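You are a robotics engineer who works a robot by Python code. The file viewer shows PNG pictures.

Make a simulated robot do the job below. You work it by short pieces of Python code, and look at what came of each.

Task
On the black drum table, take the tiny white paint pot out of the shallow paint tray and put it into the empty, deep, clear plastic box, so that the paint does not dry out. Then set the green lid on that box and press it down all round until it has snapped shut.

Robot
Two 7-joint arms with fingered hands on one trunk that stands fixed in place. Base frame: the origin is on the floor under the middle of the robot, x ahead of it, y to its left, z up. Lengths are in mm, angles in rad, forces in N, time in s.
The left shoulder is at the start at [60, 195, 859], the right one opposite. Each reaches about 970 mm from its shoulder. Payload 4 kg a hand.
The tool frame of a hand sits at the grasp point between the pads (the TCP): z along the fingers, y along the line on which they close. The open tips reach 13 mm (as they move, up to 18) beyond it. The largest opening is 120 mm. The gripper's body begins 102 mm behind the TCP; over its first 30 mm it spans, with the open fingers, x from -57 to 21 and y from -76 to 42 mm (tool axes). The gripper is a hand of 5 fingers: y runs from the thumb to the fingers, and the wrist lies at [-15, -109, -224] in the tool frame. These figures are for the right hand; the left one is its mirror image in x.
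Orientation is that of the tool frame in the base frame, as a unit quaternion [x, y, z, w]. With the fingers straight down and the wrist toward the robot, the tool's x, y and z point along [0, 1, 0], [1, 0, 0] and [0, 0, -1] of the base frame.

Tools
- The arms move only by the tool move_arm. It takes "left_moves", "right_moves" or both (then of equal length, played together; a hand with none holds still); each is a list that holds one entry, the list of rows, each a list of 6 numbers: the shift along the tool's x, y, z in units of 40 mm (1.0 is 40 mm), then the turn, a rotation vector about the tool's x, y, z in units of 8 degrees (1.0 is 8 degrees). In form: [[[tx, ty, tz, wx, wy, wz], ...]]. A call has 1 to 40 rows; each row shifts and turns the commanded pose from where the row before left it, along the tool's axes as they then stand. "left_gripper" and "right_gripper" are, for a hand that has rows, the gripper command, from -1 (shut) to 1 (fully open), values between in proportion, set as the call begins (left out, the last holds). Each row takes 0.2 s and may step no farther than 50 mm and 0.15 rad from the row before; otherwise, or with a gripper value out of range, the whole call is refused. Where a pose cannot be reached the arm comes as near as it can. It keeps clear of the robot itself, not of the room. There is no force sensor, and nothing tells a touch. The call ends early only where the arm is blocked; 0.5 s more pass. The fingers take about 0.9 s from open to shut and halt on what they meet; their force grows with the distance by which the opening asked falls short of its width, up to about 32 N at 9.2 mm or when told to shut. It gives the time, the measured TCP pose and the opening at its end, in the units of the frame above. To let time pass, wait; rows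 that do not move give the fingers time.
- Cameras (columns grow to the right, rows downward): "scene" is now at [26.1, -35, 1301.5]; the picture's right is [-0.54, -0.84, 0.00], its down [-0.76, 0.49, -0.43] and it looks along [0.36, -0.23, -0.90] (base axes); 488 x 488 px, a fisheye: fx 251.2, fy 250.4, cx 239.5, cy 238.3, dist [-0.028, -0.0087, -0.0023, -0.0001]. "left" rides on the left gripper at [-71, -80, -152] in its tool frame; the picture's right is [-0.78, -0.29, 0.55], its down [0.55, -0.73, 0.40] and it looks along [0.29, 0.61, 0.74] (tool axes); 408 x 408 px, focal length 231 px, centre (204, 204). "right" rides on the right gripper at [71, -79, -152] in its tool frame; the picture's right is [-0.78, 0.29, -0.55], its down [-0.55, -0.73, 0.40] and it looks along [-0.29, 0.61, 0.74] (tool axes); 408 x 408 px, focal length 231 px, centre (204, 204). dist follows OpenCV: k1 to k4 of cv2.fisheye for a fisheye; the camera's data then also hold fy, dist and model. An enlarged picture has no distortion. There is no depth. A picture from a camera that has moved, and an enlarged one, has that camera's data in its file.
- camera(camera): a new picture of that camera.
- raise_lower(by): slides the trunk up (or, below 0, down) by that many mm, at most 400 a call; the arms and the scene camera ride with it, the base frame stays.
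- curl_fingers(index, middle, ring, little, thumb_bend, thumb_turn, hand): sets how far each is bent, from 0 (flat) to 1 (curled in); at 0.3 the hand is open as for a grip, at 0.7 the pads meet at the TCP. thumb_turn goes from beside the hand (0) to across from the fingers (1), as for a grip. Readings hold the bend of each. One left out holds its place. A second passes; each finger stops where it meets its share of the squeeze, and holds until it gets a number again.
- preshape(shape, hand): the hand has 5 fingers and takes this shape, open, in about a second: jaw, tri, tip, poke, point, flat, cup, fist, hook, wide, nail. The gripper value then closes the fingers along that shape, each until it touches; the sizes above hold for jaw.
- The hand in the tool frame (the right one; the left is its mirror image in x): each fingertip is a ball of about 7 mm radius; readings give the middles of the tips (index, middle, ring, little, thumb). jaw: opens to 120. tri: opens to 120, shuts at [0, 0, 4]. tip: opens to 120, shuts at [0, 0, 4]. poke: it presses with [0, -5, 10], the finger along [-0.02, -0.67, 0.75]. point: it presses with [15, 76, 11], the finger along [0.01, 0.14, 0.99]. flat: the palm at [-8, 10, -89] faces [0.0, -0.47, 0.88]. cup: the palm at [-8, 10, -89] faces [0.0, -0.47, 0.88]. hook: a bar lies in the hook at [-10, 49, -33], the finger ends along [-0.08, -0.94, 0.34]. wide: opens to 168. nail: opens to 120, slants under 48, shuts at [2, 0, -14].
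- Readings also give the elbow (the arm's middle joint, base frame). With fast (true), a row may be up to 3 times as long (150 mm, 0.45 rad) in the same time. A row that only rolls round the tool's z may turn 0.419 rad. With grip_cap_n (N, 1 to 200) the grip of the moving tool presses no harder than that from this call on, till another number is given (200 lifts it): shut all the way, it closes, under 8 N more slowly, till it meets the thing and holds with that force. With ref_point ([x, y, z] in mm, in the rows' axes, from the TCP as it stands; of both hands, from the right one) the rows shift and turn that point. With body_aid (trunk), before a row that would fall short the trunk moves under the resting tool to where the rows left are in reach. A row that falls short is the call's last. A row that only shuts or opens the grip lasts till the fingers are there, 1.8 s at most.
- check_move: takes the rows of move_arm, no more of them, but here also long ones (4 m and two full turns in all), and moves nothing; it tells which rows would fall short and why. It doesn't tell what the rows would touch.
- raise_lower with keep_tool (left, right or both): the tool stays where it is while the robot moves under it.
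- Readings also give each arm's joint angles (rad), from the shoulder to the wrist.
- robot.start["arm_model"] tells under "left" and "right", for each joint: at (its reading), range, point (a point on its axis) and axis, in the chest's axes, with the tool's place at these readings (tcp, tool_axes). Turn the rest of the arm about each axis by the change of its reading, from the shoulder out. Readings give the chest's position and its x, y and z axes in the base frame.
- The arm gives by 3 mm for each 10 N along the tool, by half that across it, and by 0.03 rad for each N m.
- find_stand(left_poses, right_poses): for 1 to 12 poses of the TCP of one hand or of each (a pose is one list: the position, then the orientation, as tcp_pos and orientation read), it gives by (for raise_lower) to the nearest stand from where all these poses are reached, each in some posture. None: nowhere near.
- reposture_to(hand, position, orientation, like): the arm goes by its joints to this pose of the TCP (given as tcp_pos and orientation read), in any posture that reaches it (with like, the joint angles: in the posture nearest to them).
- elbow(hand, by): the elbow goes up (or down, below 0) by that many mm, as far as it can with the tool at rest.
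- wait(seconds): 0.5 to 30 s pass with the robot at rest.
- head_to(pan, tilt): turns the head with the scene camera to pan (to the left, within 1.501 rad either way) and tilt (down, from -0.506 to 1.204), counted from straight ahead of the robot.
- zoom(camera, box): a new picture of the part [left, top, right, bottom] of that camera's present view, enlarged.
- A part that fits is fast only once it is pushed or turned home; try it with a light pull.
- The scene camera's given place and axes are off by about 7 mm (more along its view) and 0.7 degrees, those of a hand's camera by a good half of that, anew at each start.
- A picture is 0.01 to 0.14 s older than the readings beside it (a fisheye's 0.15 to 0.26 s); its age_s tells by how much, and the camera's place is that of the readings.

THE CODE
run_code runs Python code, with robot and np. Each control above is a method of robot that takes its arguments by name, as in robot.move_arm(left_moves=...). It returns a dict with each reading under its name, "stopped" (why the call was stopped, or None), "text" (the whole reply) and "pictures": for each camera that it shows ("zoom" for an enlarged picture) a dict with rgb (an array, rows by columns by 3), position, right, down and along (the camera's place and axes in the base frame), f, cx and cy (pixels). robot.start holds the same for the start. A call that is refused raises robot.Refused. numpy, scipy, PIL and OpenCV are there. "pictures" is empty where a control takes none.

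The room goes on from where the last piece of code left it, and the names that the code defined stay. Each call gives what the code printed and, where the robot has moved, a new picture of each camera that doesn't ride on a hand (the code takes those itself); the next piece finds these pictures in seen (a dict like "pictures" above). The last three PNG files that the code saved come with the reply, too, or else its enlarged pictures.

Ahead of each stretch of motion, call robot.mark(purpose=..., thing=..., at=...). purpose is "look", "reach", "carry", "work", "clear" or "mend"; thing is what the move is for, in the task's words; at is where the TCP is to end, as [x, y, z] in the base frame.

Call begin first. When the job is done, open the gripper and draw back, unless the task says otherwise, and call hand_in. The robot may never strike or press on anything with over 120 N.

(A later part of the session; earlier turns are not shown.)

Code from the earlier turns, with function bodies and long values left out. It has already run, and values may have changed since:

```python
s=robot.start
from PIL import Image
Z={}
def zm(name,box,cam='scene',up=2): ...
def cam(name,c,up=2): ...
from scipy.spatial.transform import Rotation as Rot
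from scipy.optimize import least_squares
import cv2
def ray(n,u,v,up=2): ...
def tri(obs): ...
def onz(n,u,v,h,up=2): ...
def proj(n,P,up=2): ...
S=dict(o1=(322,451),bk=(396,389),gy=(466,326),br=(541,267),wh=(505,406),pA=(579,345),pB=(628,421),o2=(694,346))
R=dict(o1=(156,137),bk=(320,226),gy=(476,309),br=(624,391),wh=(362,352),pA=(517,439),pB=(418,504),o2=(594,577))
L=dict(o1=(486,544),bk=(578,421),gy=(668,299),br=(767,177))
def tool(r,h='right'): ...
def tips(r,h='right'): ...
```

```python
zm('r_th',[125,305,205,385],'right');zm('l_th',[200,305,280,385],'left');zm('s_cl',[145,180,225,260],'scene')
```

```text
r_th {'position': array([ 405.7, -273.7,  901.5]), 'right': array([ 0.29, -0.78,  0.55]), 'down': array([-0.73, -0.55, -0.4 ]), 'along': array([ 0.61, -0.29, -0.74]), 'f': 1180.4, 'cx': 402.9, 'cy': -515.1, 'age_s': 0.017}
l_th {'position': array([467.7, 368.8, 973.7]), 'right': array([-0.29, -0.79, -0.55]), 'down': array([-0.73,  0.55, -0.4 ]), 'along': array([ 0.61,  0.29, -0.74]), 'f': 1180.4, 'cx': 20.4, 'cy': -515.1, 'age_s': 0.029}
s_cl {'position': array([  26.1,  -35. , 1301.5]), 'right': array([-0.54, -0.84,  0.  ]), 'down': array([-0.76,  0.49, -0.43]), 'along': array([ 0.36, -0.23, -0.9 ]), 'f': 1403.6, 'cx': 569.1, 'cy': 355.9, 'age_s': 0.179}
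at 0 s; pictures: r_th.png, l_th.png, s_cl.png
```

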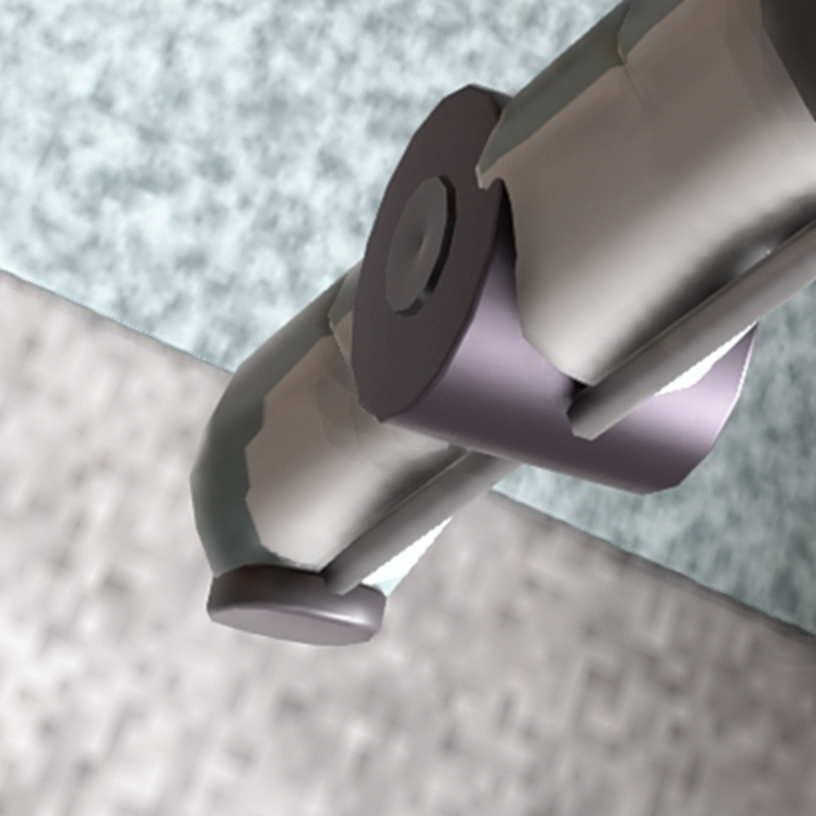

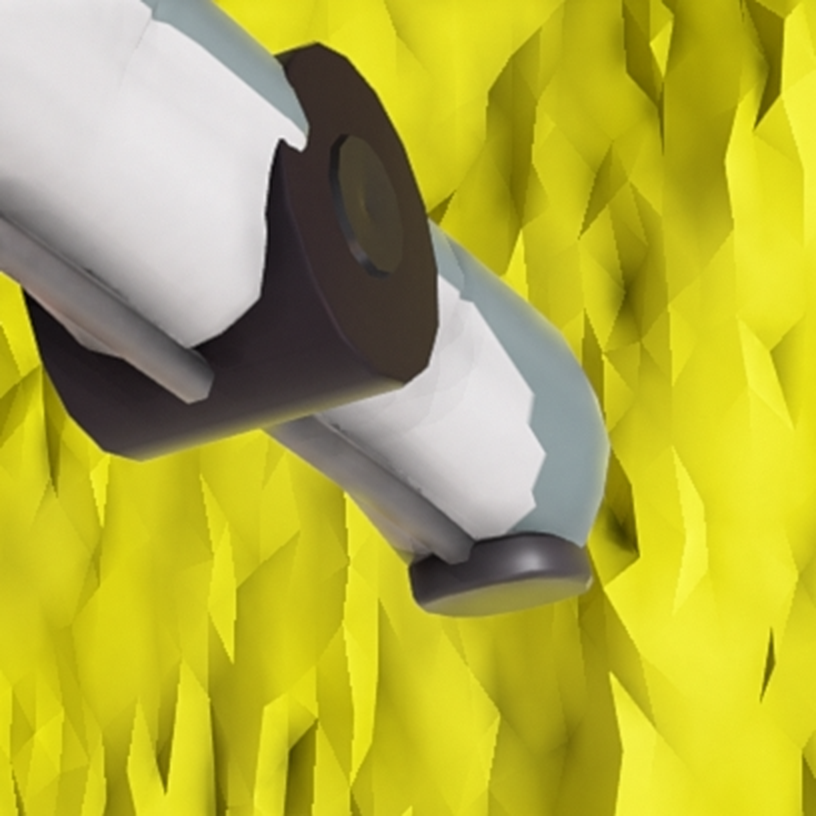

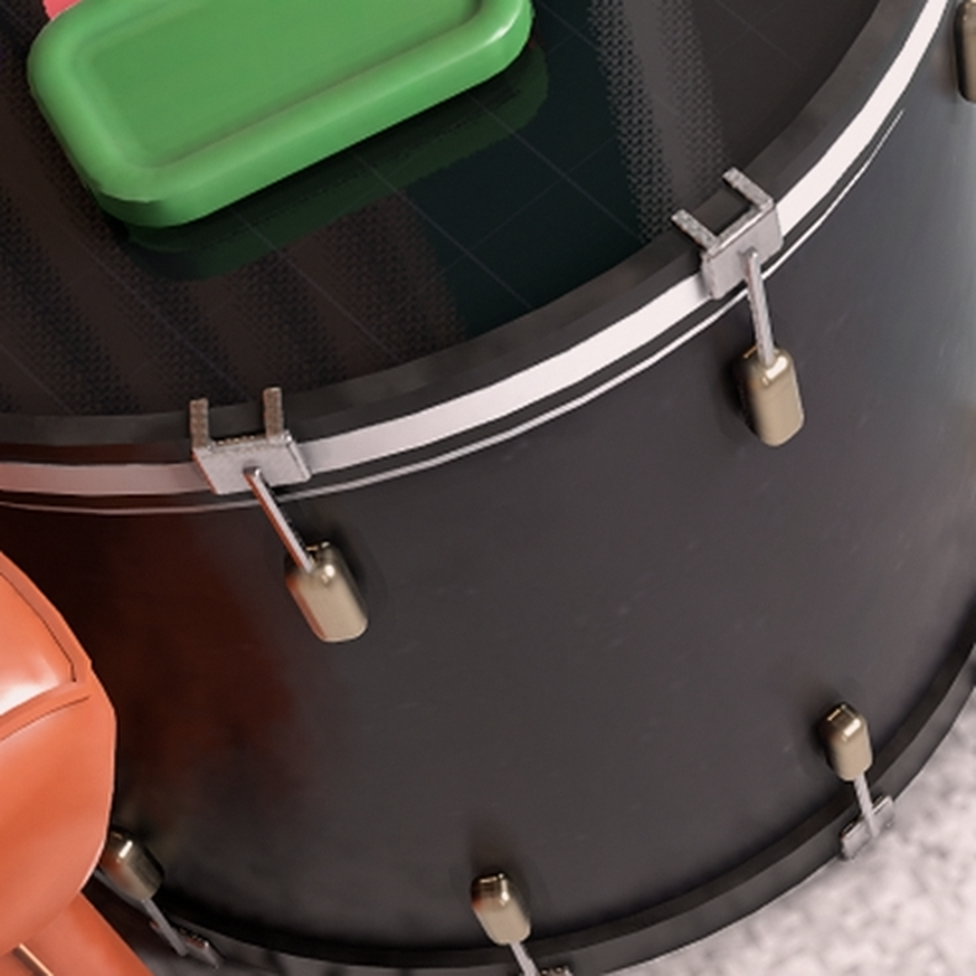

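```python
CAM={}
for n in Z: CAM[n]='right' if n.startswith('r') else 'left' if n.startswith('l_') or n=='l0' else 'scene'
def corr(z,e):
    A=np.stack([z['right'],z['down'],z['along']],1).astype(float)
    U,_,Vt=np.linalg.svd(A);A=U@Vt
    pos=np.array(z['position'],float)+A@e[:3]
    A=A@Rot.from_rotvec(e[3:6]).as_matrix()
    return dict(position=pos,right=A[:,0],down=A[:,1],along=A[:,2],f=z['f'],cx=z['cx'],cy=z['cy'])
PTS={}  # name -> list of (pic,u,v,sigma)
def add(name,*obs,sig=2.0):
    PTS.setdefault(name,[])
    for o in obs: PTS[name].append((o[0],o[1],o[2],o[3] if len(o)>3 else sig))
for k in S:
    add(k,('tray0',*S[k]),('r_tray',*R[k]))
    if k in L: add(k,('l_tray',*L[k]))
add('hx1',('lid0',507,218),('r_lid',677,336));add('hx2',('lid0',286,330),('r_lid',508,214));add('hx3',('lid0',715,328),('r_lid',665,487))
for i,(a,b) in enumerate([((404,114),(752,27)),((595,205),(886,126)),((533,351),(847,206)),((454,568),(810,340)),((259,682),(622,413)),((139,172),(489,8)),((406,200),(749,88)),((653,327),(924,208)),((337,620),(706,369))]):
    add('fl%d'%i,('l_fl',*a),('s_lh',*b))
for i,(a,b) in enumerate([((496,378),(435,431)),((458,333),(389,441)),((412,285),(337,456)),((328,661),(569,712)),((489,765),(700,651)),((57,569),(420,889)),((55,674),(491,941))]):
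    add('far%d'%i,('r_far',*a),('s_far',*b))
add('cl1',('r_all',268,642),('s_cl',678,215,3));add('cl2',('r_all',320,660),('s_cl',730,173,3))
add('cl3',('r_all',592,686),('box0',833,688,4));add('cl4',('r_all',626,678),('box0',845,622,4))
tr=tips(s);tl=tips(s,'left')
KN=[(tr[0],'s_rh',233,468,5),(tr[1],'s_rh',297,438,6),(tr[4],'s_rh',589,845,5),
    (tl[0],'s_lh',404,360,4),(tl[1],'s_lh',357,380,4),(tl[2],'s_lh',298,392,4),(tl[4],'s_lh',409,634,4),
    (tr[0],'r_fing',162,408,8),(tr[1],'r_fing',283,494,8),(tr[2],'r_fing',425,552,8),(tr[4],'r_th',295,495,15),
    (tl[0],'l_fl',289,566,5),(tl[1],'l_fl',220,615,5),(tl[2],'l_fl',143,650,5),(tl[4],'l_th',505,460,15)]
VIEW={}  # pic -> view id (own small pose error)
SAMEZ=[list(S.keys()),['hx1','hx2','hx3']]
E={c:np.zeros(6) for c in('scene','right','left')};EV={};X={}
def C(n):
    return corr(Z[n],E[CAM[n]]+EV.get(VIEW.get(n),0))
def BA(verbose=True):
    names=list(PTS);cams=['scene','right','left'];views=sorted(set(VIEW.values()))
    x0=[E[c] for c in cams]+[EV.get(v,np.zeros(6)) for v in views]+[X[k] if k in X else tri([(C(o[0]),o[1],o[2]) for o in PTS[k]])[0] for k in names]
    x0=np.concatenate(x0);nc=6*(3+len(views))
    def unpack(x):
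        for i,c in enumerate(cams):E[c]=x[6*i:6*i+6].copy()
        for i,v in enumerate(views):EV[v]=x[18+6*i:24+6*i].copy()
        for i,k in enumerate(names):X[k]=x[nc+3*i:nc+3*i+3].copy()
    def res(x,det=False):
        unpack(x);cc={};r=[];d=[]
        def g(n):
            if n not in cc:cc[n]=C(n)
            return cc[n]
        for k in names:
            for n,u,v,sg in PTS[k]:
                e=proj(g(n),X[k])[0]-(u,v);r+=list(e/sg);d.append((k,n,e,sg))
        for P,n,u,v,sg in KN:
            e=proj(g(n),P)[0]-(u,v);r+=list(e/sg);d.append(('kn',n,e,sg))
        for grp in SAMEZ:
            zz=np.array([X[k][2] for k in grp]);r+=list((zz-zz.mean())/0.3)
        r+=list(E['scene']/[5,5,8,.009,.009,.009])
        for c in('right','left'):r+=list(E[c]/[3,3,4,.005,.005,.005])
        for v in views:r+=list(EV[v]/[.4,.4,.4,.0015,.0015,.0015])
        return d if det else np.array(r)
    sol=least_squares(res,x0,x_scale='jac',loss='soft_l1',f_scale=2)
    d=res(sol.x,True)
    cov=np.linalg.inv(sol.jac.T@sol.jac);sd=np.sqrt(np.diag(cov))
    if verbose:
        for c in cams:print(c,E[c][:3],np.degrees(E[c][3:]))
        for v in views:print(v,EV[v][:3],np.degrees(EV[v][3:]))
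        for k,n,e,sg in d:
            if np.abs(e).max()>1.5*sg:print('  out',k,n,e)
        for i,k in enumerate(names):
            if not k.startswith(('fl','far')):print(k,X[k],sd[nc+3*i:nc+3*i+3])
BA()
print([X[k] for k in X if k.startswith('far')])
```

```text
scene [ -1.79  -6.99 -17.97] [ 0.29 -0.02 -0.09]
right [ 2.12  0.75 -0.55] [ 0.01  0.12 -0.08]
left [-0.49  3.35  2.56] [-0.16 -0.15  0.39]
o1 [917.1   27.52 520.46] [2.22 0.86 2.29]
bk [928.22   1.67 520.41] [2.27 0.88 2.3 ]
gy [939.82 -23.98 520.35] [2.33 0.9  2.32]
br [950.13 -50.29 520.22] [2.39 0.93 2.33]
wh [905.45 -21.82 520.44] [2.26 0.88 2.32]
pA [915.2  -48.28 520.41] [2.3  0.88 2.32]
pB [880.74 -49.36 520.4 ] [2.18 0.83 2.31]
o2 [896.83 -76.18 520.37] [2.25 0.86 2.31]
hx1 [ 870.33 -190.42  494.7 ] [2.68 1.09 2.7 ]
hx2 [ 866.01 -117.13  494.69] [2.61 1.   2.69]
hx3 [ 798.5  -223.47  494.7 ] [2.4  1.05 2.7 ]
cl1 [ 593.61 -211.02  526.67] [2.37 0.94 3.81]
cl2 [ 598.82 -234.23  528.  ] [2.61 0.98 4.15]
cl3 [ 680.03 -360.98  523.66] [7.73 3.34 9.99]
cl4 [ 705.74 -379.87  515.94] [ 9.98  4.46 12.28]
[array([ 3126.93, -1447.35,   490.9 ]), array([ 3126.62, -1339.22,   491.45]), array([ 3133.07, -1222.43,   485.46]), array([ 2857.3 , -1579.7 ,    84.59]), array([ 2602.66, -1781.07,   232.12]), array([2490.15, -979.31,   23.94]), array([ 2260.88, -1026.24,     8.36])]
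at 0 s; pictures: none, as the robot has not moved
```

```python
from PIL import ImageDraw
def ortho(n,cx,cy,h,half,px=800,grid=10):
    # up = +x, left = +y
    a=np.linspace(half,-half,px)
    XX,YY=np.meshgrid(cx+a,cy+a,indexing='ij')
    P=np.stack([XX.ravel(),YY.ravel(),np.full(XX.size,h)],1)
    uv=proj(C(n),P,1)-0.5
    im=cv2.remap(Z[n]['rgb'],uv[:,0].reshape(px,px).astype('f4'),uv[:,1].reshape(px,px).astype('f4'),cv2.INTER_CUBIC)
    im=Image.fromarray(im);d=ImageDraw.Draw(im,'RGBA')
    for g in np.arange(np.ceil((cx-half)/grid)*grid,cx+half,grid):
        v=(cx+half-g)/(2*half)*(px-1);d.line([(0,v),(px,v)],fill=(0,255,255,60));d.text((2,v),'%d'%g,fill=(255,255,0,255))
    for g in np.arange(np.ceil((cy-half)/grid)*grid,cy+half,grid):
        u=(cy+half-g)/(2*half)*(px-1);d.line([(u,0),(u,px)],fill=(0,255,255,60));d.text((u,2),'%d'%g,fill=(255,255,0,255))
    return im
def side(ims,name):
    W=sum(i.width for i in ims);o=Image.new('RGB',(W,max(i.height for i in ims)));x=0
    for i in ims:o.paste(i,(x,0));x+=i.width
    o.save(name+'.png')
side([ortho('tray0',910,-25,520.4,70),ortho('r_tray',910,-25,520.4,70)],'o1')
side([ortho('lid0',770,-135,512,110,grid=20),ortho('r_lid',770,-135,512,110,grid=20)],'o2')
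side([ortho('box0',790,-300,550,110,grid=20),ortho('r_box',790,-300,550,110,grid=20)],'o3')
```

```text
at 0 s; pictures: o1.png, o2.png, o3.png
```

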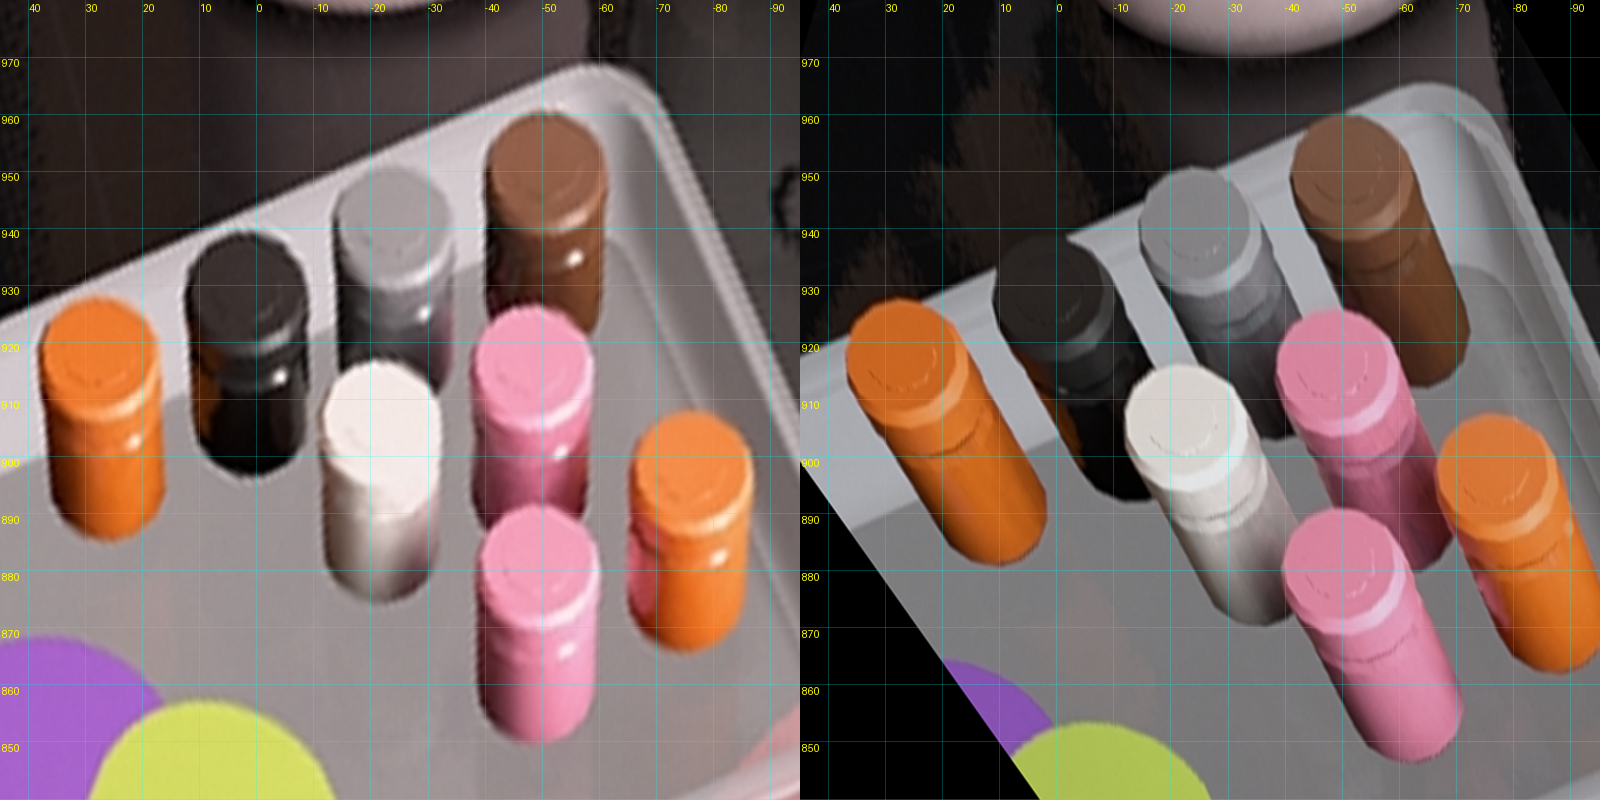

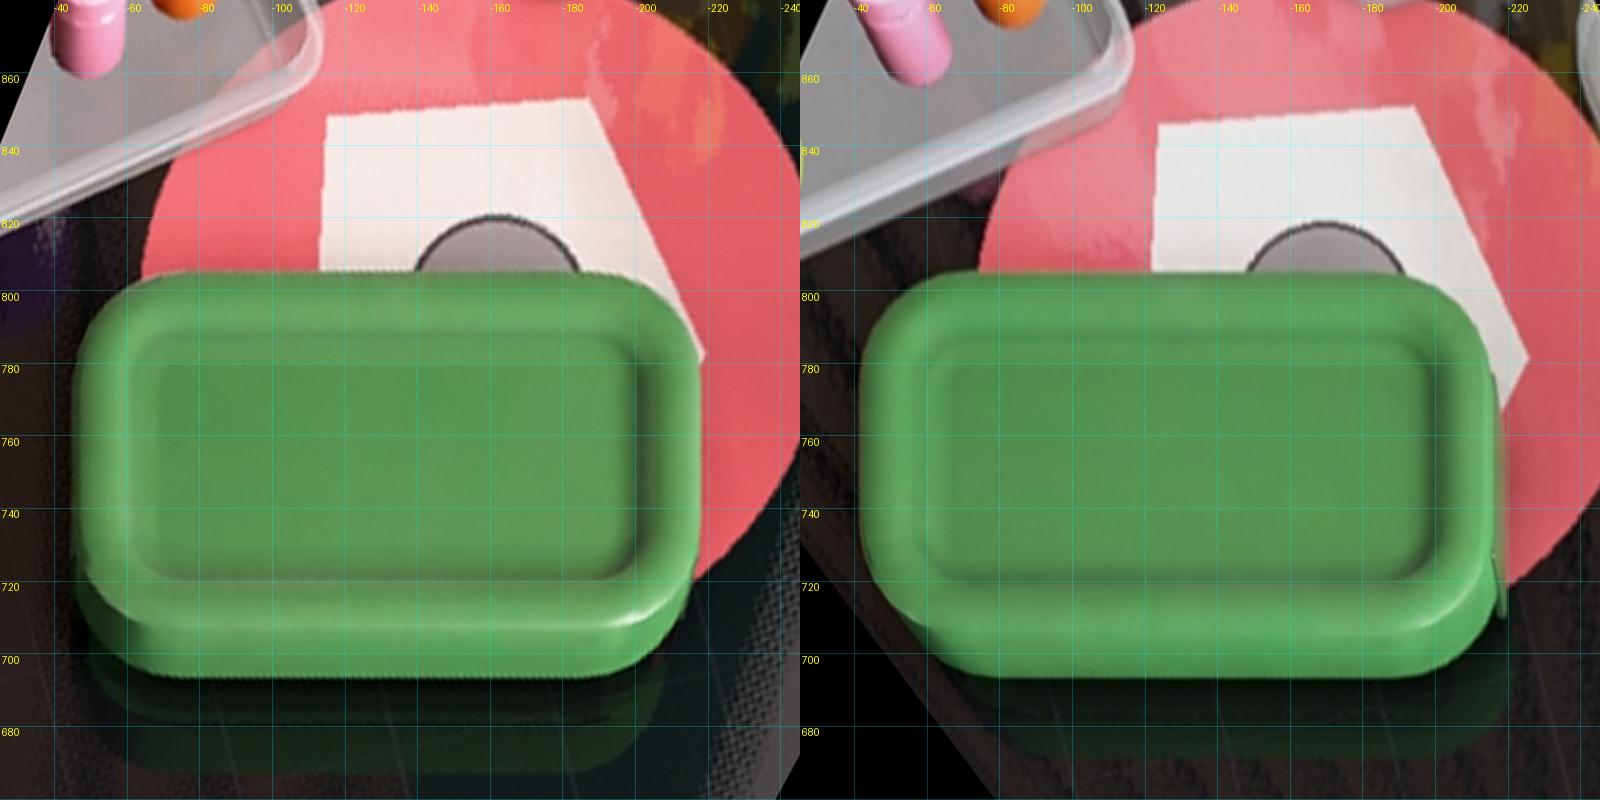

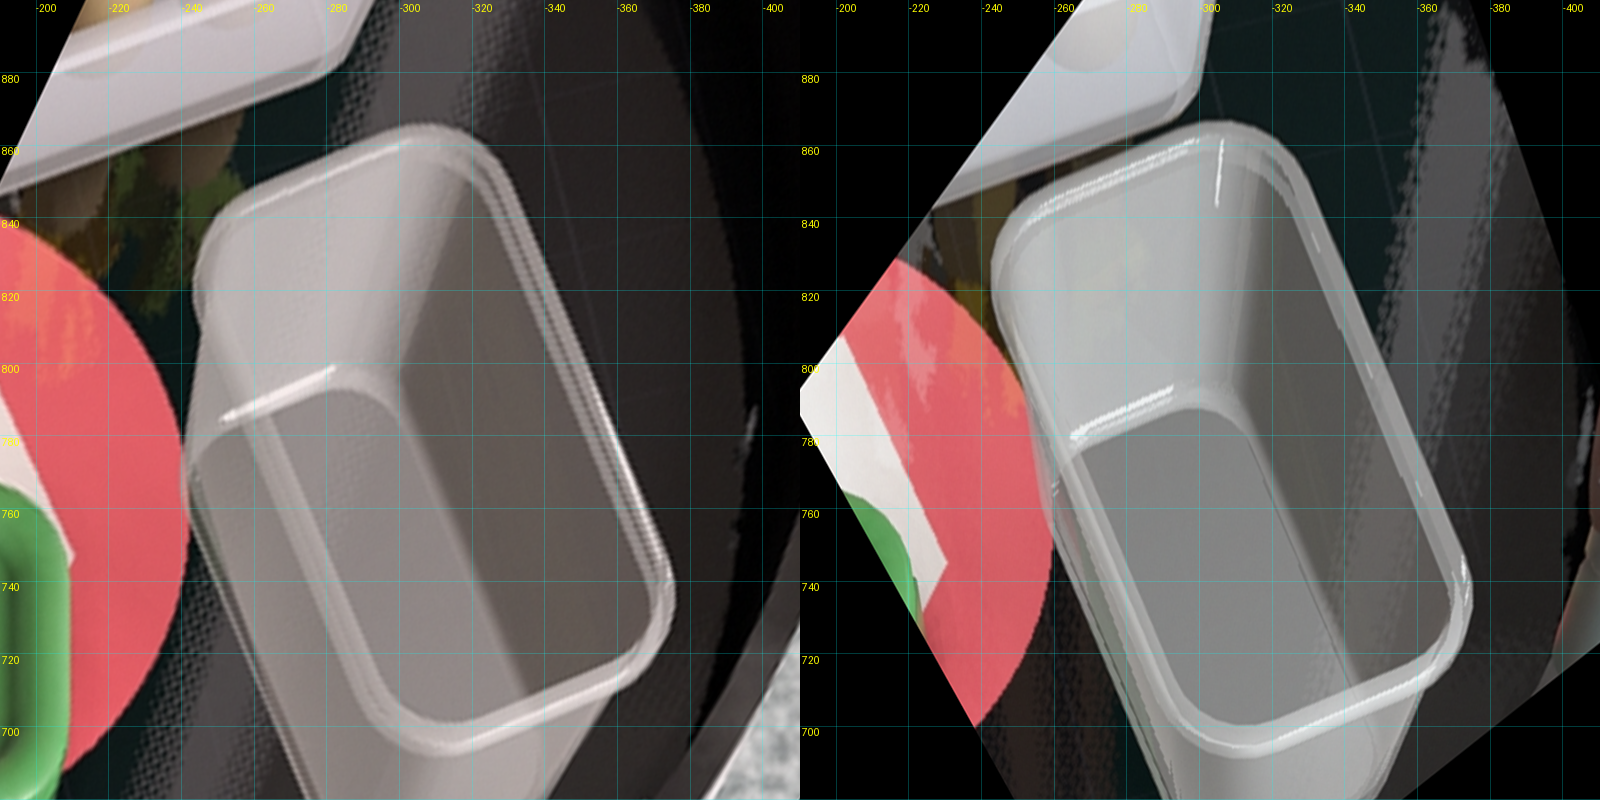

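```python
def Rt(yaw,tilt=0,roll=0):
    # yaw: heading of tool y (deg); tilt: fingers swing forward about tool x
    R0=np.array([[0,1,0],[1,0,0],[0,0,-1.]]).T
    return Rot.from_euler('z',yaw,degrees=True).as_matrix()@R0@Rot.from_euler('x',-tilt,degrees=True).as_matrix()@Rot.from_euler('y',roll,degrees=True).as_matrix()
def pose(p,Rm): return [float(a) for a in p]+[float(a) for a in Rot.from_matrix(Rm).as_quat()]
print(Rt(0,20))
for nm,p,Rm in [('pot-28',(905,-22,519),Rt(-28)),('pot18',(905,-22,519),Rt(18)),('pot-28 t10',(905,-22,519),Rt(-28,10)),('potup-28',(905,-22,620),Rt(-28)),('potup18',(905,-22,620),Rt(18)),('box',(779,-309,520),Rt(22)),('box-20',(779,-309,520),Rt(-20)),('lid',(757,-132,510),Rt(0)),('lidbox-68',(779,-309,565),Rt(-67.5)),('lidbox112',(779,-309,565),Rt(112.5))]:
    print(nm,'R:',robot.find_stand(right_poses=[pose(p,Rm)])['text'].replace('\n',' | '))
    print(nm,'L:',robot.find_stand(left_poses=[pose(p,Rm)])['text'].replace('\n',' | '))
```

```text
[[ 0.    0.94  0.34]
 [ 1.    0.    0.  ]
 [ 0.    0.34 -0.94]]
pot-28 R: by: None
pot-28 L: by: None
pot18 R: by: None
pot18 L: by: None
pot-28 t10 R: by: None
pot-28 t10 L: by: None
potup-28 R: by: None
potup-28 L: by: None
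potup18 R: by: None
potup18 L: by: None
box R: by: -100.0
box L: by: None
box-20 R: by: -100.0
box-20 L: by: None
lid R: by: -100.0
lid L: by: -100.0
lidbox-68 R: by: 0.0
lidbox-68 L: by: None
lidbox112 R: by: None
lidbox112 L: by: None
at 0 s; pictures: scene
```

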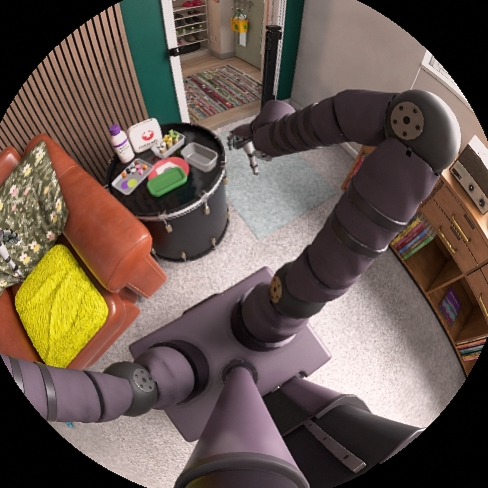

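```python
AM=s['arm_model']
def fk(q,h='right',chest=(1.5,0.1,859.3),full=False):
    m=AM[h];Rm=np.eye(3);t=np.zeros(3);pts=[]
    for i in range(7):
        p=np.array(m['point'][i]);a=np.array(m['axis'][i]);a=a/np.linalg.norm(a)
        pts.append(Rm@p+t+chest)
        Ri=Rot.from_rotvec(a*(q[i]-m['at'][i])).as_matrix()
        t=Rm@(p-Ri@p)+t;Rm=Rm@Ri
    P=Rm@np.array(m['tcp'])+t+chest;A=Rm@np.array(m['tool_axes']).T
    return (P,A,np.array(pts)) if full else (P,A)
print(fk(s['right_joint angles'],full=True))
def ik(p,Rm,q0,h='right',dz=0,w=0.5):
    rg=np.array(AM[h]['range']);ch=np.array([1.5,.1,859.3+dz])
    def f(q):
        P,A=fk(q,h,ch);return np.r_[P-p,300*Rot.from_matrix(A@Rm.T).as_rotvec(),w*(q-q0)]
    so=least_squares(f,np.clip(q0,rg[:,0]+.03,rg[:,1]-.03),bounds=(rg[:,0]+.02,rg[:,1]-.02))
    return so.x,np.linalg.norm(so.fun[:6])
q0=np.array(s['right_joint angles'])
for yaw in(-28,18):
  for tilt in(0,10,15,20,25,30,40):
    out=[]
    for dz in(0,-100,-200):
        q,e=ik(np.array([905,-22,519.]),Rt(yaw,tilt),q0,dz=dz);out.append((round(e,1),round(q[3],2)))
    print(yaw,tilt,out,robot.find_stand(right_poses=[pose((905,-22,519),Rt(yaw,tilt))])['text'],robot.find_stand(left_poses=[pose((905,-22,519),Rt(yaw,tilt))])['text'])
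```

```text
(array([ 485.07, -343.63,  750.08]), array([[-0.,  1.,  0.],
       [ 1.,  0.,  0.],
       [ 0.,  0., -1.]]), array([[  60.6 , -137.7 ,  703.5 ],
       [  60.5 , -194.7 ,  859.6 ],
       [  56.1 , -228.8 ,  959.6 ],
       [  82.31, -318.6 , 1190.8 ],
       [ 183.31, -326.69, 1127.9 ],
       [ 376.1 , -359.27,  973.49],
       [ 418.35, -359.12,  917.72]]))
-28 0 [(np.float64(46.7), np.float64(0.39)), (np.float64(38.7), np.float64(0.39)), (np.float64(41.4), np.float64(0.39))] by: None by: None
-28 10 [(np.float64(29.1), np.float64(0.39)), (np.float64(18.7), np.float64(0.39)), (np.float64(19.4), np.float64(0.39))] by: None by: None
-28 15 [(np.float64(21.9), np.float64(0.39)), (np.float64(9.9), np.float64(0.39)), (np.float64(9.4), np.float64(0.39))] by: None by: None
-28 20 [(np.float64(16.0), np.float64(0.39)), (np.float64(2.2), np.float64(0.39)), (np.float64(0.2), np.float64(0.41))] by: None by: None
-28 25 [(np.float64(11.4), np.float64(0.39)), (np.float64(0.0), np.float64(0.63)), (np.float64(0.0), np.float64(0.72))] by: None by: None
-28 30 [(np.float64(8.3), np.float64(0.39)), (np.float64(0.0), np.float64(0.74)), (np.float64(0.0), np.float64(0.84))] by: None by: -200.0
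-28 40 [(np.float64(7.0), np.float64(0.39)), (np.float64(0.0), np.float64(0.81)), (np.float64(0.0), np.float64(0.96))] by: None by: -200.0
18 0 [(np.float64(35.4), np.float64(0.39)), (np.float64(27.3), np.float64(0.39)), (np.float64(30.2), np.float64(0.39))] by: None by: None
18 10 [(np.float64(8.9), np.float64(0.39)), (np.float64(0.0), np.float64(0.51)), (np.float64(0.1), np.float64(0.44))] by: None by: None
18 15 [(np.float64(0.0), np.float64(0.57)), (np.float64(0.0), np.float64(0.82)), (np.float64(0.0), np.float64(0.82))] by: None by: None
18 20 [(np.float64(0.0), np.float64(0.73)), (np.float64(0.0), np.float64(0.95)), (np.float64(0.0), np.float64(1.0))] by: None by: None
18 25 [(np.float64(0.0), np.float64(0.76)), (np.float64(0.0), np.float64(1.0)), (np.float64(0.0), np.float64(1.09))] by: -100.0 by: None
18 30 [(np.float64(3.2), np.float64(0.78)), (np.float64(0.0), np.float64(1.02)), (np.float64(0.0), np.float64(1.13))] by: -200.0 by: None
18 40 [(np.float64(0.0), np.float64(0.86)), (np.float64(0.0), np.float64(1.06)), (np.float64(5.0), np.float64(1.18))] by: -200.0 by: -200.0
at 0 s; pictures: scene
```

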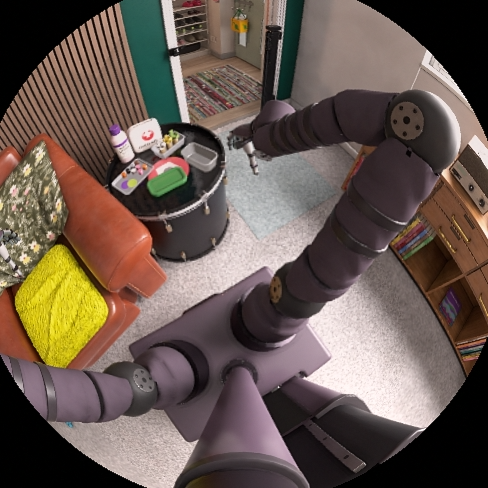

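```python
def rows_from(poses,p0,R0):
    rows=[];p=np.array(p0,float);Rm=R0
    for P,A in poses:
        rows.append([float(a) for a in np.r_[Rm.T@(P-p)/40,Rot.from_matrix(Rm.T@A).as_rotvec()/np.radians(8)]]);p=np.array(P,float);Rm=A
    return rows
def chk(p,Rm,dz=0,h='right',st=None):
    st=st or s
    rows=rows_from([(np.array(p,float)-[0,0,dz],Rm)],*tool(st,h))
    return robot.check_move(**{h+'_moves':[rows]})
r=chk((905,-22,519),Rt(18,15),-150);print(r.keys());print(r['text'])
for yaw,tilt,roll in[(18,10,0),(18,18,0),(18,20,0),(18,25,0),(-28,25,0),(-28,10,25),(-28,10,-25)]:
    print(yaw,tilt,roll,chk((905,-22,519),Rt(yaw,tilt,roll),-150)['text'])
for yaw,tilt,roll in[(-28,15,0),(-28,20,0),(-28,25,0)]:
    print('L',yaw,tilt,roll,chk((905,-22,519),Rt(yaw,tilt,roll),-150,'left')['text'])
```

```text
dict_keys(['stopped', 'text', 'every row is in reach', 'right fingertips at the last pose, as now bent (base frame)', 'pictures'])
every row is in reach
right fingertips at the last pose, as now bent (base frame): [[966.0, 4.0, 684.0], [972.0, -12.0, 684.0], [977.0, -28.0, 689.0], [978.0, -43.0, 707.0], [844.0, -42.0, 652.0]]
18 10 0 every row is in reach
right fingertips at the last pose, as now bent (base frame): [[967.0, 5.0, 678.0], [972.0, -12.0, 678.0], [978.0, -28.0, 683.0], [980.0, -43.0, 701.0], [843.0, -42.0, 657.0]]
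18 18 0 every row is in reach
right fingertips at the last pose, as now bent (base frame): [[966.0, 4.0, 687.0], [971.0, -12.0, 687.0], [976.0, -28.0, 692.0], [976.0, -44.0, 710.0], [845.0, -41.0, 648.0]]
18 20 0 every row is in reach
right fingertips at the last pose, as now bent (base frame): [[965.0, 4.0, 690.0], [970.0, -12.0, 690.0], [975.0, -29.0, 695.0], [974.0, -45.0, 712.0], [846.0, -41.0, 646.0]]
18 25 0 every row is in reach
right fingertips at the last pose, as now bent (base frame): [[963.0, 3.0, 695.0], [969.0, -13.0, 695.0], [973.0, -29.0, 700.0], [971.0, -46.0, 717.0], [849.0, -40.0, 641.0]]
-28 25 0 every row is in reach
right fingertips at the last pose, as now bent (base frame): [[964.0, -46.0, 695.0], [956.0, -61.0, 695.0], [947.0, -75.0, 700.0], [934.0, -86.0, 717.0], [853.0, 6.0, 641.0]]
-28 10 25 every row is in reach
right fingertips at the last pose, as now bent (base frame): [[968.0, -46.0, 681.0], [961.0, -60.0, 674.0], [954.0, -77.0, 671.0], [944.0, -95.0, 681.0], [848.0, 10.0, 658.0]]
-28 10 -25 right hand would fall short: row 1 (row 1: the arm is stretched; short by 84.0 mm and 0.122 rad; no clear posture reaches the last pose from here; with body_aid the robot looks for a place from which the rows are in reach)
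right fingertips at the last pose, as now bent (base frame): [[966.0, -50.0, 676.0], [958.0, -63.0, 683.0], [951.0, -75.0, 695.0], [945.0, -79.0, 717.0], [847.0, 8.0, 658.0]]
L -28 15 0 every row is in reach
left fingertips at the last pose, as now bent (base frame): [[960.0, -58.0, 683.0], [968.0, -43.0, 683.0], [976.0, -28.0, 688.0], [979.0, -13.0, 706.0], [848.0, 8.0, 651.0]]
L -28 20 0 every row is in reach
left fingertips at the last pose, as now bent (base frame): [[959.0, -58.0, 689.0], [967.0, -43.0, 689.0], [974.0, -27.0, 694.0], [976.0, -12.0, 711.0], [850.0, 7.0, 646.0]]
L -28 25 0 every row is in reach
left fingertips at the last pose, as now bent (base frame): [[957.0, -57.0, 695.0], [965.0, -42.0, 695.0], [972.0, -26.0, 700.0], [973.0, -10.0, 716.0], [852.0, 6.0, 640.0]]
at 0 s; pictures: scene
```

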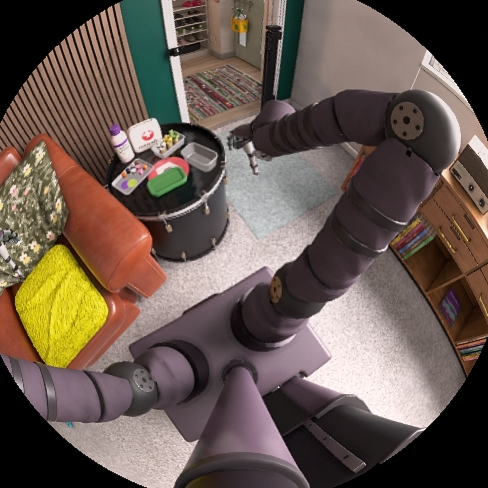

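```python
for k in X:
    if k.startswith('fl'):print(k,X[k])
def elb(p,Rm,dz=-130):
    q,e=ik(np.array(p,float),Rm,np.array([0.5,1.0,0.2,1.0,0,0.3,0]),dz=dz,w=0.05);return round(float(e),1),round(float(q[3]),2)
for yaw in(-28,18):
  for tilt in(5,10,12,15,18):
    print(yaw,tilt,[(ro,elb((905,-22,519),Rt(yaw,tilt,ro))) for ro in(0,5,10,15,20,25)])
pT,RT=tool(s)
def onplane_tool(n,u,v,x,st=None,h='right'):
    pT,RT=tool(st or s,h);p,d=ray(C(n),u,v);p=RT.T@(p-pT);d=RT.T@d;return p+d*(x-p[0])/d[0]
print('index DIP',onplane_tool('r_fing',216,260,17),'PIP',onplane_tool('r_fing',383,117,20),'tip',onplane_tool('r_fing',162,408,6))
print('thumb IP',onplane_tool('r_th',420,245,11),'tip',onplane_tool('r_th',295,495,0),'nail',onplane_tool('r_th',297,615,0))
for nm,o in dict(thIP=[('r_th',420,245),('s_rh',538,750)],nail=[('r_th',297,620),('s_rh',617,858)],DIP=[('r_fing',216,260),('s_rh',186,392)],PIP=[('r_fing',383,117),('s_rh',183,296)]).items():
    P,e=tri([(C(a),b,c) for a,b,c in o]);print(nm,RT.T@(P-pT),e)
```

```text
fl0 [914.2  369.56 677.73]
fl1 [829.28 332.31 649.21]
fl2 [818.15 381.91 617.47]
fl3 [814.74 470.29 535.74]
fl4 [848.58 600.09 510.3 ]
fl5 [973.36 477.92 705.46]
fl6 [887.72 388.53 662.68]
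fl7 [787.34 340.88 620.58]
fl8 [842.39 540.54 521.78]
-28 5 [(0, (27.7, 0.39)), (5, (17.1, 0.39)), (10, (6.8, 0.39)), (15, (0.0, 0.36)), (20, (0.0, 0.56)), (25, (0.0, 0.67))]
-28 10 [(0, (17.8, 0.39)), (5, (6.9, 0.39)), (10, (0.0, 0.36)), (15, (0.0, 0.59)), (20, (0.0, 0.69)), (25, (0.0, 0.76))]
-28 12 [(0, (14.0, 0.39)), (5, (3.0, 0.39)), (10, (0.0, 0.48)), (15, (0.0, 0.64)), (20, (0.0, 0.73)), (25, (0.0, 0.79))]
-28 15 [(0, (8.6, 0.39)), (5, (0.0, 0.35)), (10, (0.0, 0.59)), (15, (0.0, 0.7)), (20, (0.0, 0.77)), (25, (0.0, 0.82))]
-28 18 [(0, (3.5, 0.39)), (5, (0.0, 0.5)), (10, (0.0, 0.66)), (15, (0.0, 0.74)), (20, (0.0, 0.63)), (25, (0.0, 0.71))]
18 5 [(0, (12.1, 0.39)), (5, (14.8, 0.39)), (10, (17.9, 0.39)), (15, (21.5, 0.39)), (20, (25.5, 0.39)), (25, (29.8, 0.39))]
18 10 [(0, (0.0, 0.39)), (5, (0.6, 0.39)), (10, (4.2, 0.39)), (15, (8.4, 0.39)), (20, (13.1, 0.39)), (25, (18.2, 0.39))]
18 12 [(0, (0.0, 0.5)), (5, (0.0, 0.41)), (10, (0.0, 0.4)), (15, (3.4, 0.39)), (20, (8.4, 0.39)), (25, (13.9, 0.39))]
18 15 [(0, (0.0, 0.65)), (5, (0.0, 0.59)), (10, (0.0, 0.49)), (15, (0.0, 0.39)), (20, (1.5, 0.39)), (25, (7.6, 0.39))]
18 18 [(0, (0.0, 0.74)), (5, (0.0, 0.7)), (10, (0.0, 0.64)), (15, (0.0, 0.52)), (20, (0.0, 0.39)), (25, (1.6, 0.39))]
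index DIP [ 17.    60.34 -23.04] PIP [ 20.    53.13 -53.5 ] tip [ 6.   65.71  3.9 ]
thumb IP [ 11.   -57.5  -24.37] tip [  0.   -67.66   5.37] nail [  0.   -73.33  -1.07]
thIP [  8.33 -56.77 -19.57] [0.52 0.52]
nail [ -2.3  -73.39   3.58] [0.11 0.11]
DIP [ 8.99 81.41 -5.09] [1.52 1.52]
PIP [  9.56  80.12 -33.58] [0.89 0.89]
at 0 s; pictures: none, as the robot has not moved
```

```python
from scipy.spatial.transform import Slerp
from scipy.interpolate import CubicSpline, PchipInterpolator
ST=[s]
def upd(r,show=True):
    ST.append(r)
    if show:
        p,A=tool(r);yaw=np.degrees(np.arctan2(-A[0,0],A[1,0]))
        print('t',r['time_s'],'stop',r['stopped'],'tcp',p,'yaw %.2f tilt %.2f roll %.2f'%(yaw,np.degrees(np.arcsin(A[2,1])),np.degrees(np.arcsin(-A[2,0]))),'open',r['right_opening'],'q',r.get('right_joint angles'),'chest',r.get('chest position'))
        print('  tips',r['right_fingertips'],'bend',r['right_bend'])
    return r
def path(way,p0,R0,vmax=40,wmax=0.12,nmin=1,ease=True):
    # smooth path through waypoints [(p,R),...]
    P=np.array([p0]+[w[0] for w in way],float);Rs=Rot.from_matrix([R0]+[w[1] for w in way])
    seg=[max(np.linalg.norm(P[i+1]-P[i])/vmax,(Rs[i].inv()*Rs[i+1]).magnitude()/wmax,1e-3) for i in range(len(P)-1)]
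    u=np.r_[0,np.cumsum(seg)];f=PchipInterpolator(u,P);rv=PchipInterpolator(u,(Rs[0].inv()*Rs).as_rotvec())
    n=max(nmin,int(np.ceil(u[-1])))
    while True:
        w=np.ones(n)
        if ease and n>=4: w[0]=.5;w[-1]=.35;w[-2]=.7
        t=np.cumsum(w)/w.sum()*u[-1]
        poses=[(f(a),(Rs[0]*Rot.from_rotvec(rv(a))).as_matrix()) for a in t]
        rows=np.array(rows_from(poses,p0,R0))
        if np.linalg.norm(rows[:,:3],axis=1).max()*40<=min(49,vmax*1.2) and np.linalg.norm(rows[:,3:],axis=1).max()*np.radians(8)<=min(.147,wmax*1.2):return rows.tolist(),poses
        n+=1
def go(way,grip=None,dry=False,extra={},**kw):
    rows,poses=path(way,*tool(ST[-1]),**kw)
    c=robot.check_move(right_moves=[rows])
    if dry or 'every row is in reach' not in c['text']:
        print(len(rows),'rows',c['text']);return None
    a=dict(right_moves=[rows]);a.update(extra)
    if grip is not None:a['right_gripper']=grip/60-1
    return upd(robot.move_arm(**a))
Rg=Rt(18,15)
robot.mark(purpose='reach',thing='white paint pot',at=[905,-22,516])
upd(robot.preshape(shape='tip',hand='right'))
upd(robot.raise_lower(by=-130,keep_tool='left'))
print(ST[-1]['text'])
go([(np.array([800,-85,620.]),Rt(14,12)),(np.array([898,-24,570.]),Rg)],grip=32,dry=True)
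```

```text
t 0.9 stop None tcp [ 484.4 -343.7  748. ] yaw -0.00 tilt -0.16 roll -0.00 open 120.1 q [0.487, -0.044, 0.211, 2.428, -1.147, 0.101, 0.721] chest [1.5, 0.1, 859.3]
  tips [[0.1, 66.9, 5.0], [-7.9, -7.2, -53.4], [-24.0, -10.6, -59.5], [-37.7, -11.2, -67.4], [0.6, -66.9, 1.4]] bend [0.3, 0.92, 0.92, 0.92, 0.3, 0.97]
t 3.5 stop None tcp [ 485.4 -343.   619. ] yaw -0.00 tilt -0.16 roll -0.00 open 120.1 q [0.506, -0.045, 0.229, 2.429, -1.154, 0.099, 0.728] chest [-0.4, -0.2, 729.9]
  tips [[0.1, 66.9, 5.0], [-9.2, -7.5, -55.8], [-23.7, -10.3, -66.3], [-37.8, -9.4, -72.9], [0.6, -66.9, 1.4]] bend [0.3, 0.93, 0.95, 0.96, 0.3, 0.97]
time_s: 3.5
left_tcp_pos: [547.0, 439.2, 821.5]
left_orientation: [0.707, 0.707, -0.001, -0.001]
left_opening: 119.8
left_shape: jaw
left_bend: [0.3, 0.3, 0.3, 0.3, 0.3, 0.97]
left_fingertips: [[-5.7, 66.6, 4.9], [11.2, 66.6, 5.8], [27.5, 68.5, 0.2], [43.5, 68.8, -18.2], [-0.3, -67.4, 2.0]]
left_joint angles: [-0.017, 0.01, -0.208, 1.606, -0.211, 0.829, -0.22]
left_elbow: [101.0, 318.9, 1057.2]
right_tcp_pos: [485.4, -343.0, 619.0]
right_orientation: [0.707, 0.707, -0.001, -0.001]
right_opening: 120.1
right_shape: tip
right_bend: [0.3, 0.93, 0.95, 0.96, 0.3, 0.97]
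right_fingertips: [[0.1, 66.9, 5.0], [-9.2, -7.5, -55.8], [-23.7, -10.3, -66.3], [-37.8, -9.4, -72.9], [0.6, -66.9, 1.4]]
right_joint angles: [0.506, -0.045, 0.229, 2.429, -1.154, 0.099, 0.728]
right_elbow: [85.2, -320.6, 1060.0]
trunk travel left (down, up): [-151.0, 439.0]
chest position: [-0.4, -0.2, 729.9]
chest axes: [[1.0, 0.0, -0.0011], [0.0, 1.0, -0.0002], [0.0011, 0.0002, 1.0]]
head pan, tilt: [-0.572, 1.124]
14 rows every row is in reach
right fingertips at the last pose, as now bent (base frame): [[960.0, -4.0, 584.0], [879.0, -40.0, 624.0], [879.0, -56.0, 632.0], [881.0, -69.0, 639.0], [836.0, -45.0, 553.0]]
at 4 s; pictures: scene
```

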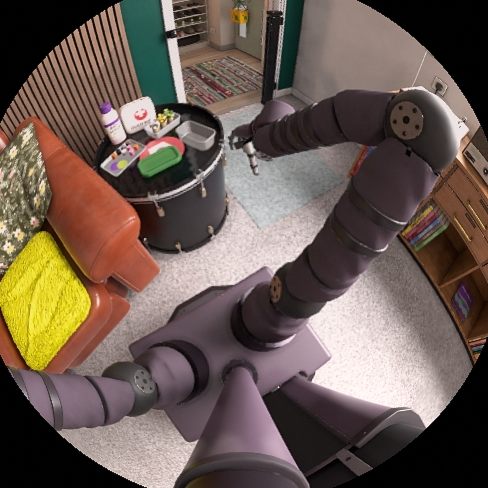

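```python
def fullpx(c,P):
    z=robot.camera(camera=c)['pictures'][c];zc=corr(z,E[c]);q=np.atleast_2d(P)-zc['position']
    q=np.stack([q@zc['right'],q@zc['down'],q@zc['along']],1)
    if c!='scene':return q[:,:2]/q[:,2:]*z['f']+[z['cx'],z['cy']],z
    K=np.array([[z['f'],0,z['cx']],[0,z['fy'],z['cy']],[0,0,1]])
    return cv2.fisheye.projectPoints(q[None].astype('f8'),np.zeros(3),np.zeros(3),K,np.array(z['dist'],float))[0][0],z
def look(name,c,P,w,view=None,save=True):
    uv,z=fullpx(c,P);u,v=uv.mean(0);N=z['rgb'].shape[0]
    l=int(np.clip(u-w/2,0,N-w));t=int(np.clip(v-w/2,0,N-w))
    z=robot.zoom(camera=c,box=[l,t,l+w,t+w])['pictures']['zoom'];Z[name]=z;CAM[name]=c
    if view:VIEW[name]=view
    if save:
        im=Image.fromarray(z['rgb']);im.resize((im.width*2,im.height*2),Image.LANCZOS).save(name+'.png')
    return z
pots=list(S)
look('s1_tray','scene',X['wh'],44,'s1');look('r1_tray','right',X['wh'],68,'r1');look('l1_tray','left',X['wh'],68,'l1')
for n in('s1_tray','r1_tray','l1_tray'):print(n,dict(zip(pots,proj(C(n),[X[k] for k in pots]).round().tolist())))
look('s1_box','scene',[779,-309,530],50,'s1',False);look('s1_lid','scene',[775,-140,505],56,'s1',False)
look('r1_box','right',[779,-309,530],110,'r1',False);look('r1_lid','right',[775,-140,505],170,'r1',False)
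pass
```

```text
s1_tray {'o1': [355.0, 595.0], 'bk': [439.0, 530.0], 'gy': [519.0, 465.0], 'br': [602.0, 404.0], 'wh': [556.0, 548.0], 'pA': [641.0, 485.0], 'pB': [693.0, 565.0], 'o2': [768.0, 487.0]}
r1_tray {'o1': [158.0, -544.0], 'bk': [363.0, -405.0], 'gy': [555.0, -275.0], 'br': [735.0, -149.0], 'wh': [419.0, -257.0], 'pA': [611.0, -124.0], 'pB': [494.0, -79.0], 'o2': [710.0, 44.0]}
l1_tray {'o1': [478.0, 538.0], 'bk': [574.0, 412.0], 'gy': [667.0, 285.0], 'br': [769.0, 158.0], 'wh': [812.0, 346.0], 'pA': [923.0, 213.0], 'pB': [1108.0, 258.0], 'o2': [1193.0, 108.0]}
at 4 s; pictures: s1_tray.png, r1_tray.png, l1_tray.png
```

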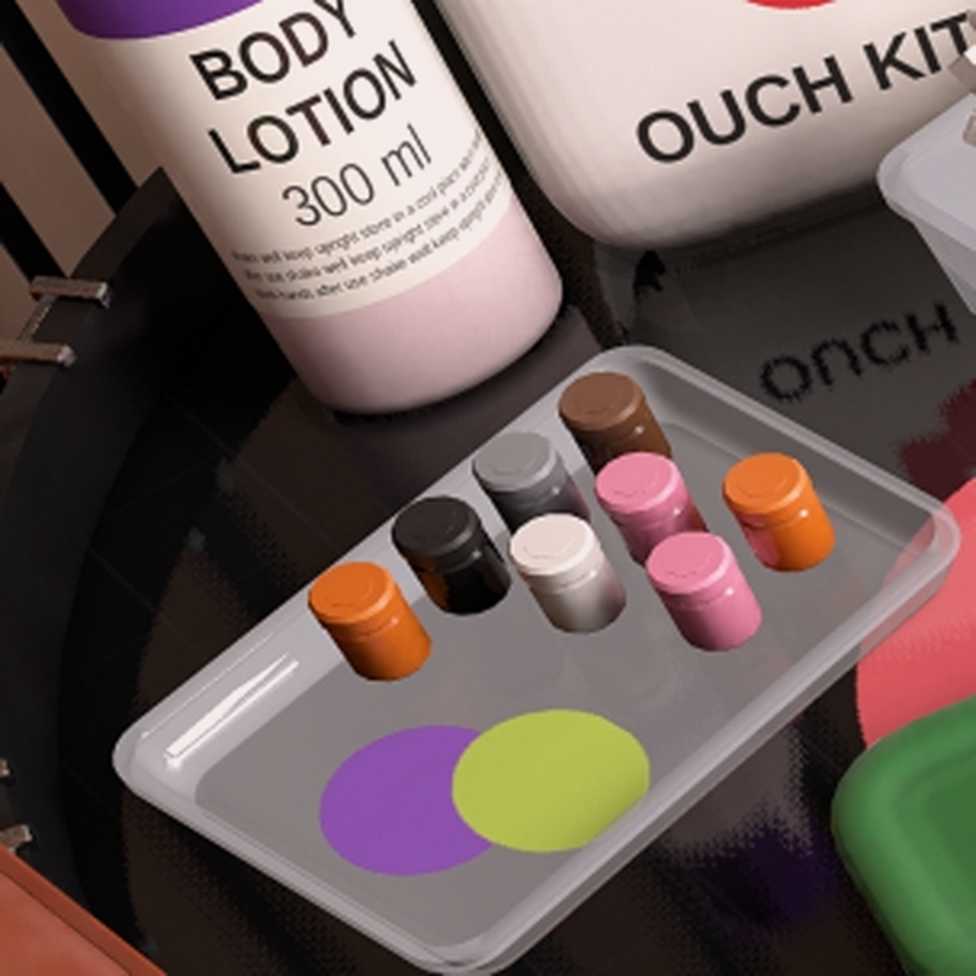

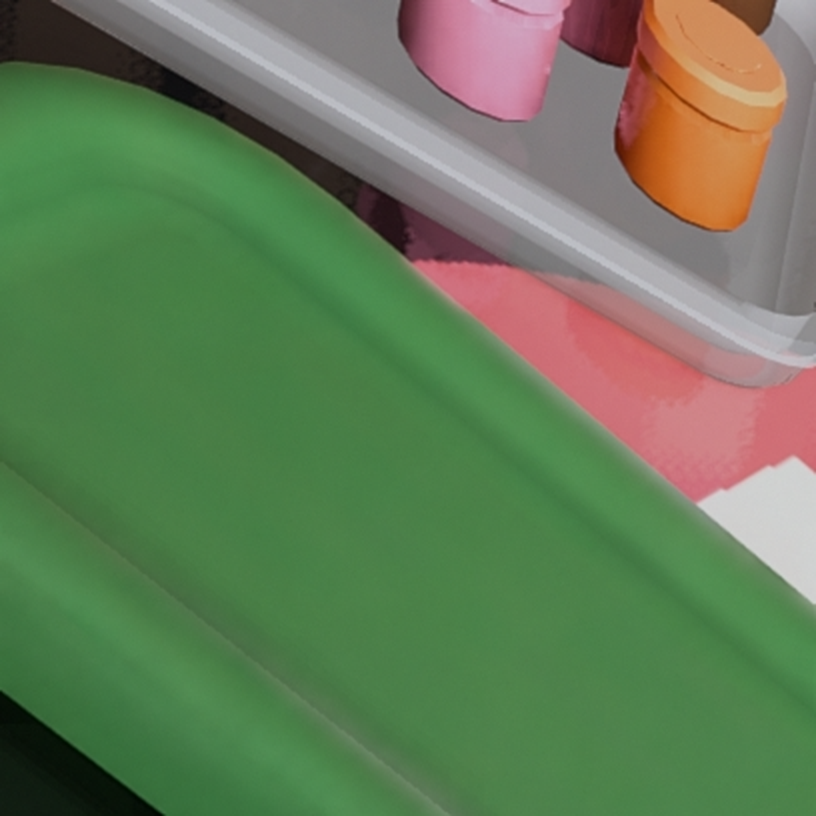

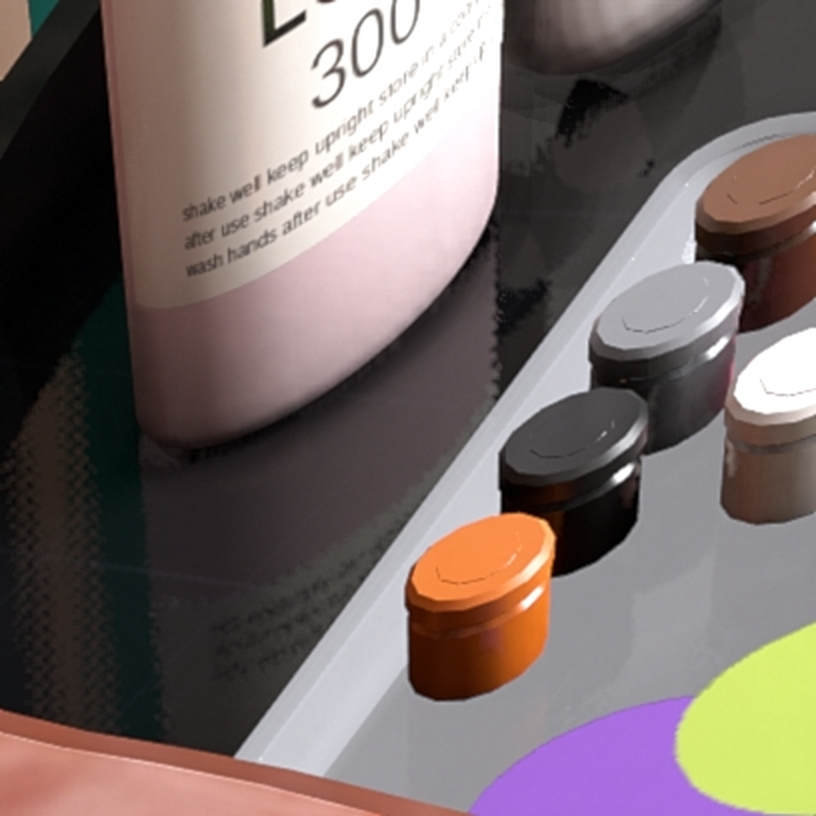

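```python
for k,uv in dict(o1=(351,588),bk=(435,524),gy=(514,459),br=(598,398),wh=(552,541),pA=(638,479),pB=(690,558),o2=(765,481)).items():add(k,('s1_tray',*uv))
for k,uv in dict(o1=(480,558),bk=(574,433),gy=(667,306),br=(768,179)).items():add(k,('l1_tray',*uv))
add('o2',('r1_tray',716,42,3));add('hx2',('r1_tray',794,457,3))
go([(np.array([790,-100,615.]),Rt(14,12)),(np.array([898,-24,565.]),Rg)],grip=32)
cam('r2','right');CAM['r2']='right';VIEW['r2']='r2'
look('r2_tray','right',X['wh'],130,'r2');look('s2_tray','scene',X['wh']+[0,0,20],44,'s2')
print(dict(zip(pots,proj(C('r2_tray'),[X[k] for k in pots]).round().tolist())));print(proj(C('r2_tray'),tips(ST[-1])))
```

```text
t 7.8 stop None tcp [897.4 -23.7 564.8] yaw 17.90 tilt 15.07 roll -0.01 open 30.8 q [0.003, 1.22, 0.463, 0.958, -1.4, 0.387, 0.686] chest [1.3, 1.4, 728.1]
  tips [[-0.7, 23.1, 5.1], [-9.2, -7.5, -55.8], [-24.0, -10.8, -65.9], [-37.8, -9.4, -72.9], [0.0, -23.6, 5.1]] bend [0.59, 0.93, 0.95, 0.96, 0.59, 1.0]
r2 {'position': array([763.5,   6.3, 692.1]), 'right': array([ 0.37, -0.7 ,  0.6 ]), 'down': array([-0.41, -0.71, -0.58]), 'along': array([ 0.83, -0.03, -0.55]), 'f': 231.4, 'cx': 204.0, 'cy': 204.0, 'age_s': 0.024}
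{'o1': [223.0, 138.0], 'bk': [380.0, 219.0], 'gy': [525.0, 291.0], 'br': [657.0, 364.0], 'wh': [413.0, 413.0], 'pA': [567.0, 493.0], 'pB': [466.0, 675.0], 'o2': [650.0, 716.0]}
[[ 612.24  183.68]
 [ 923.37  291.52]
 [1108.26  372.96]
 [1271.67  414.61]
 [ 488.85  498.8 ]]
at 8 s; pictures: scene, r2.png, r2_tray.png, s2_tray.png
```

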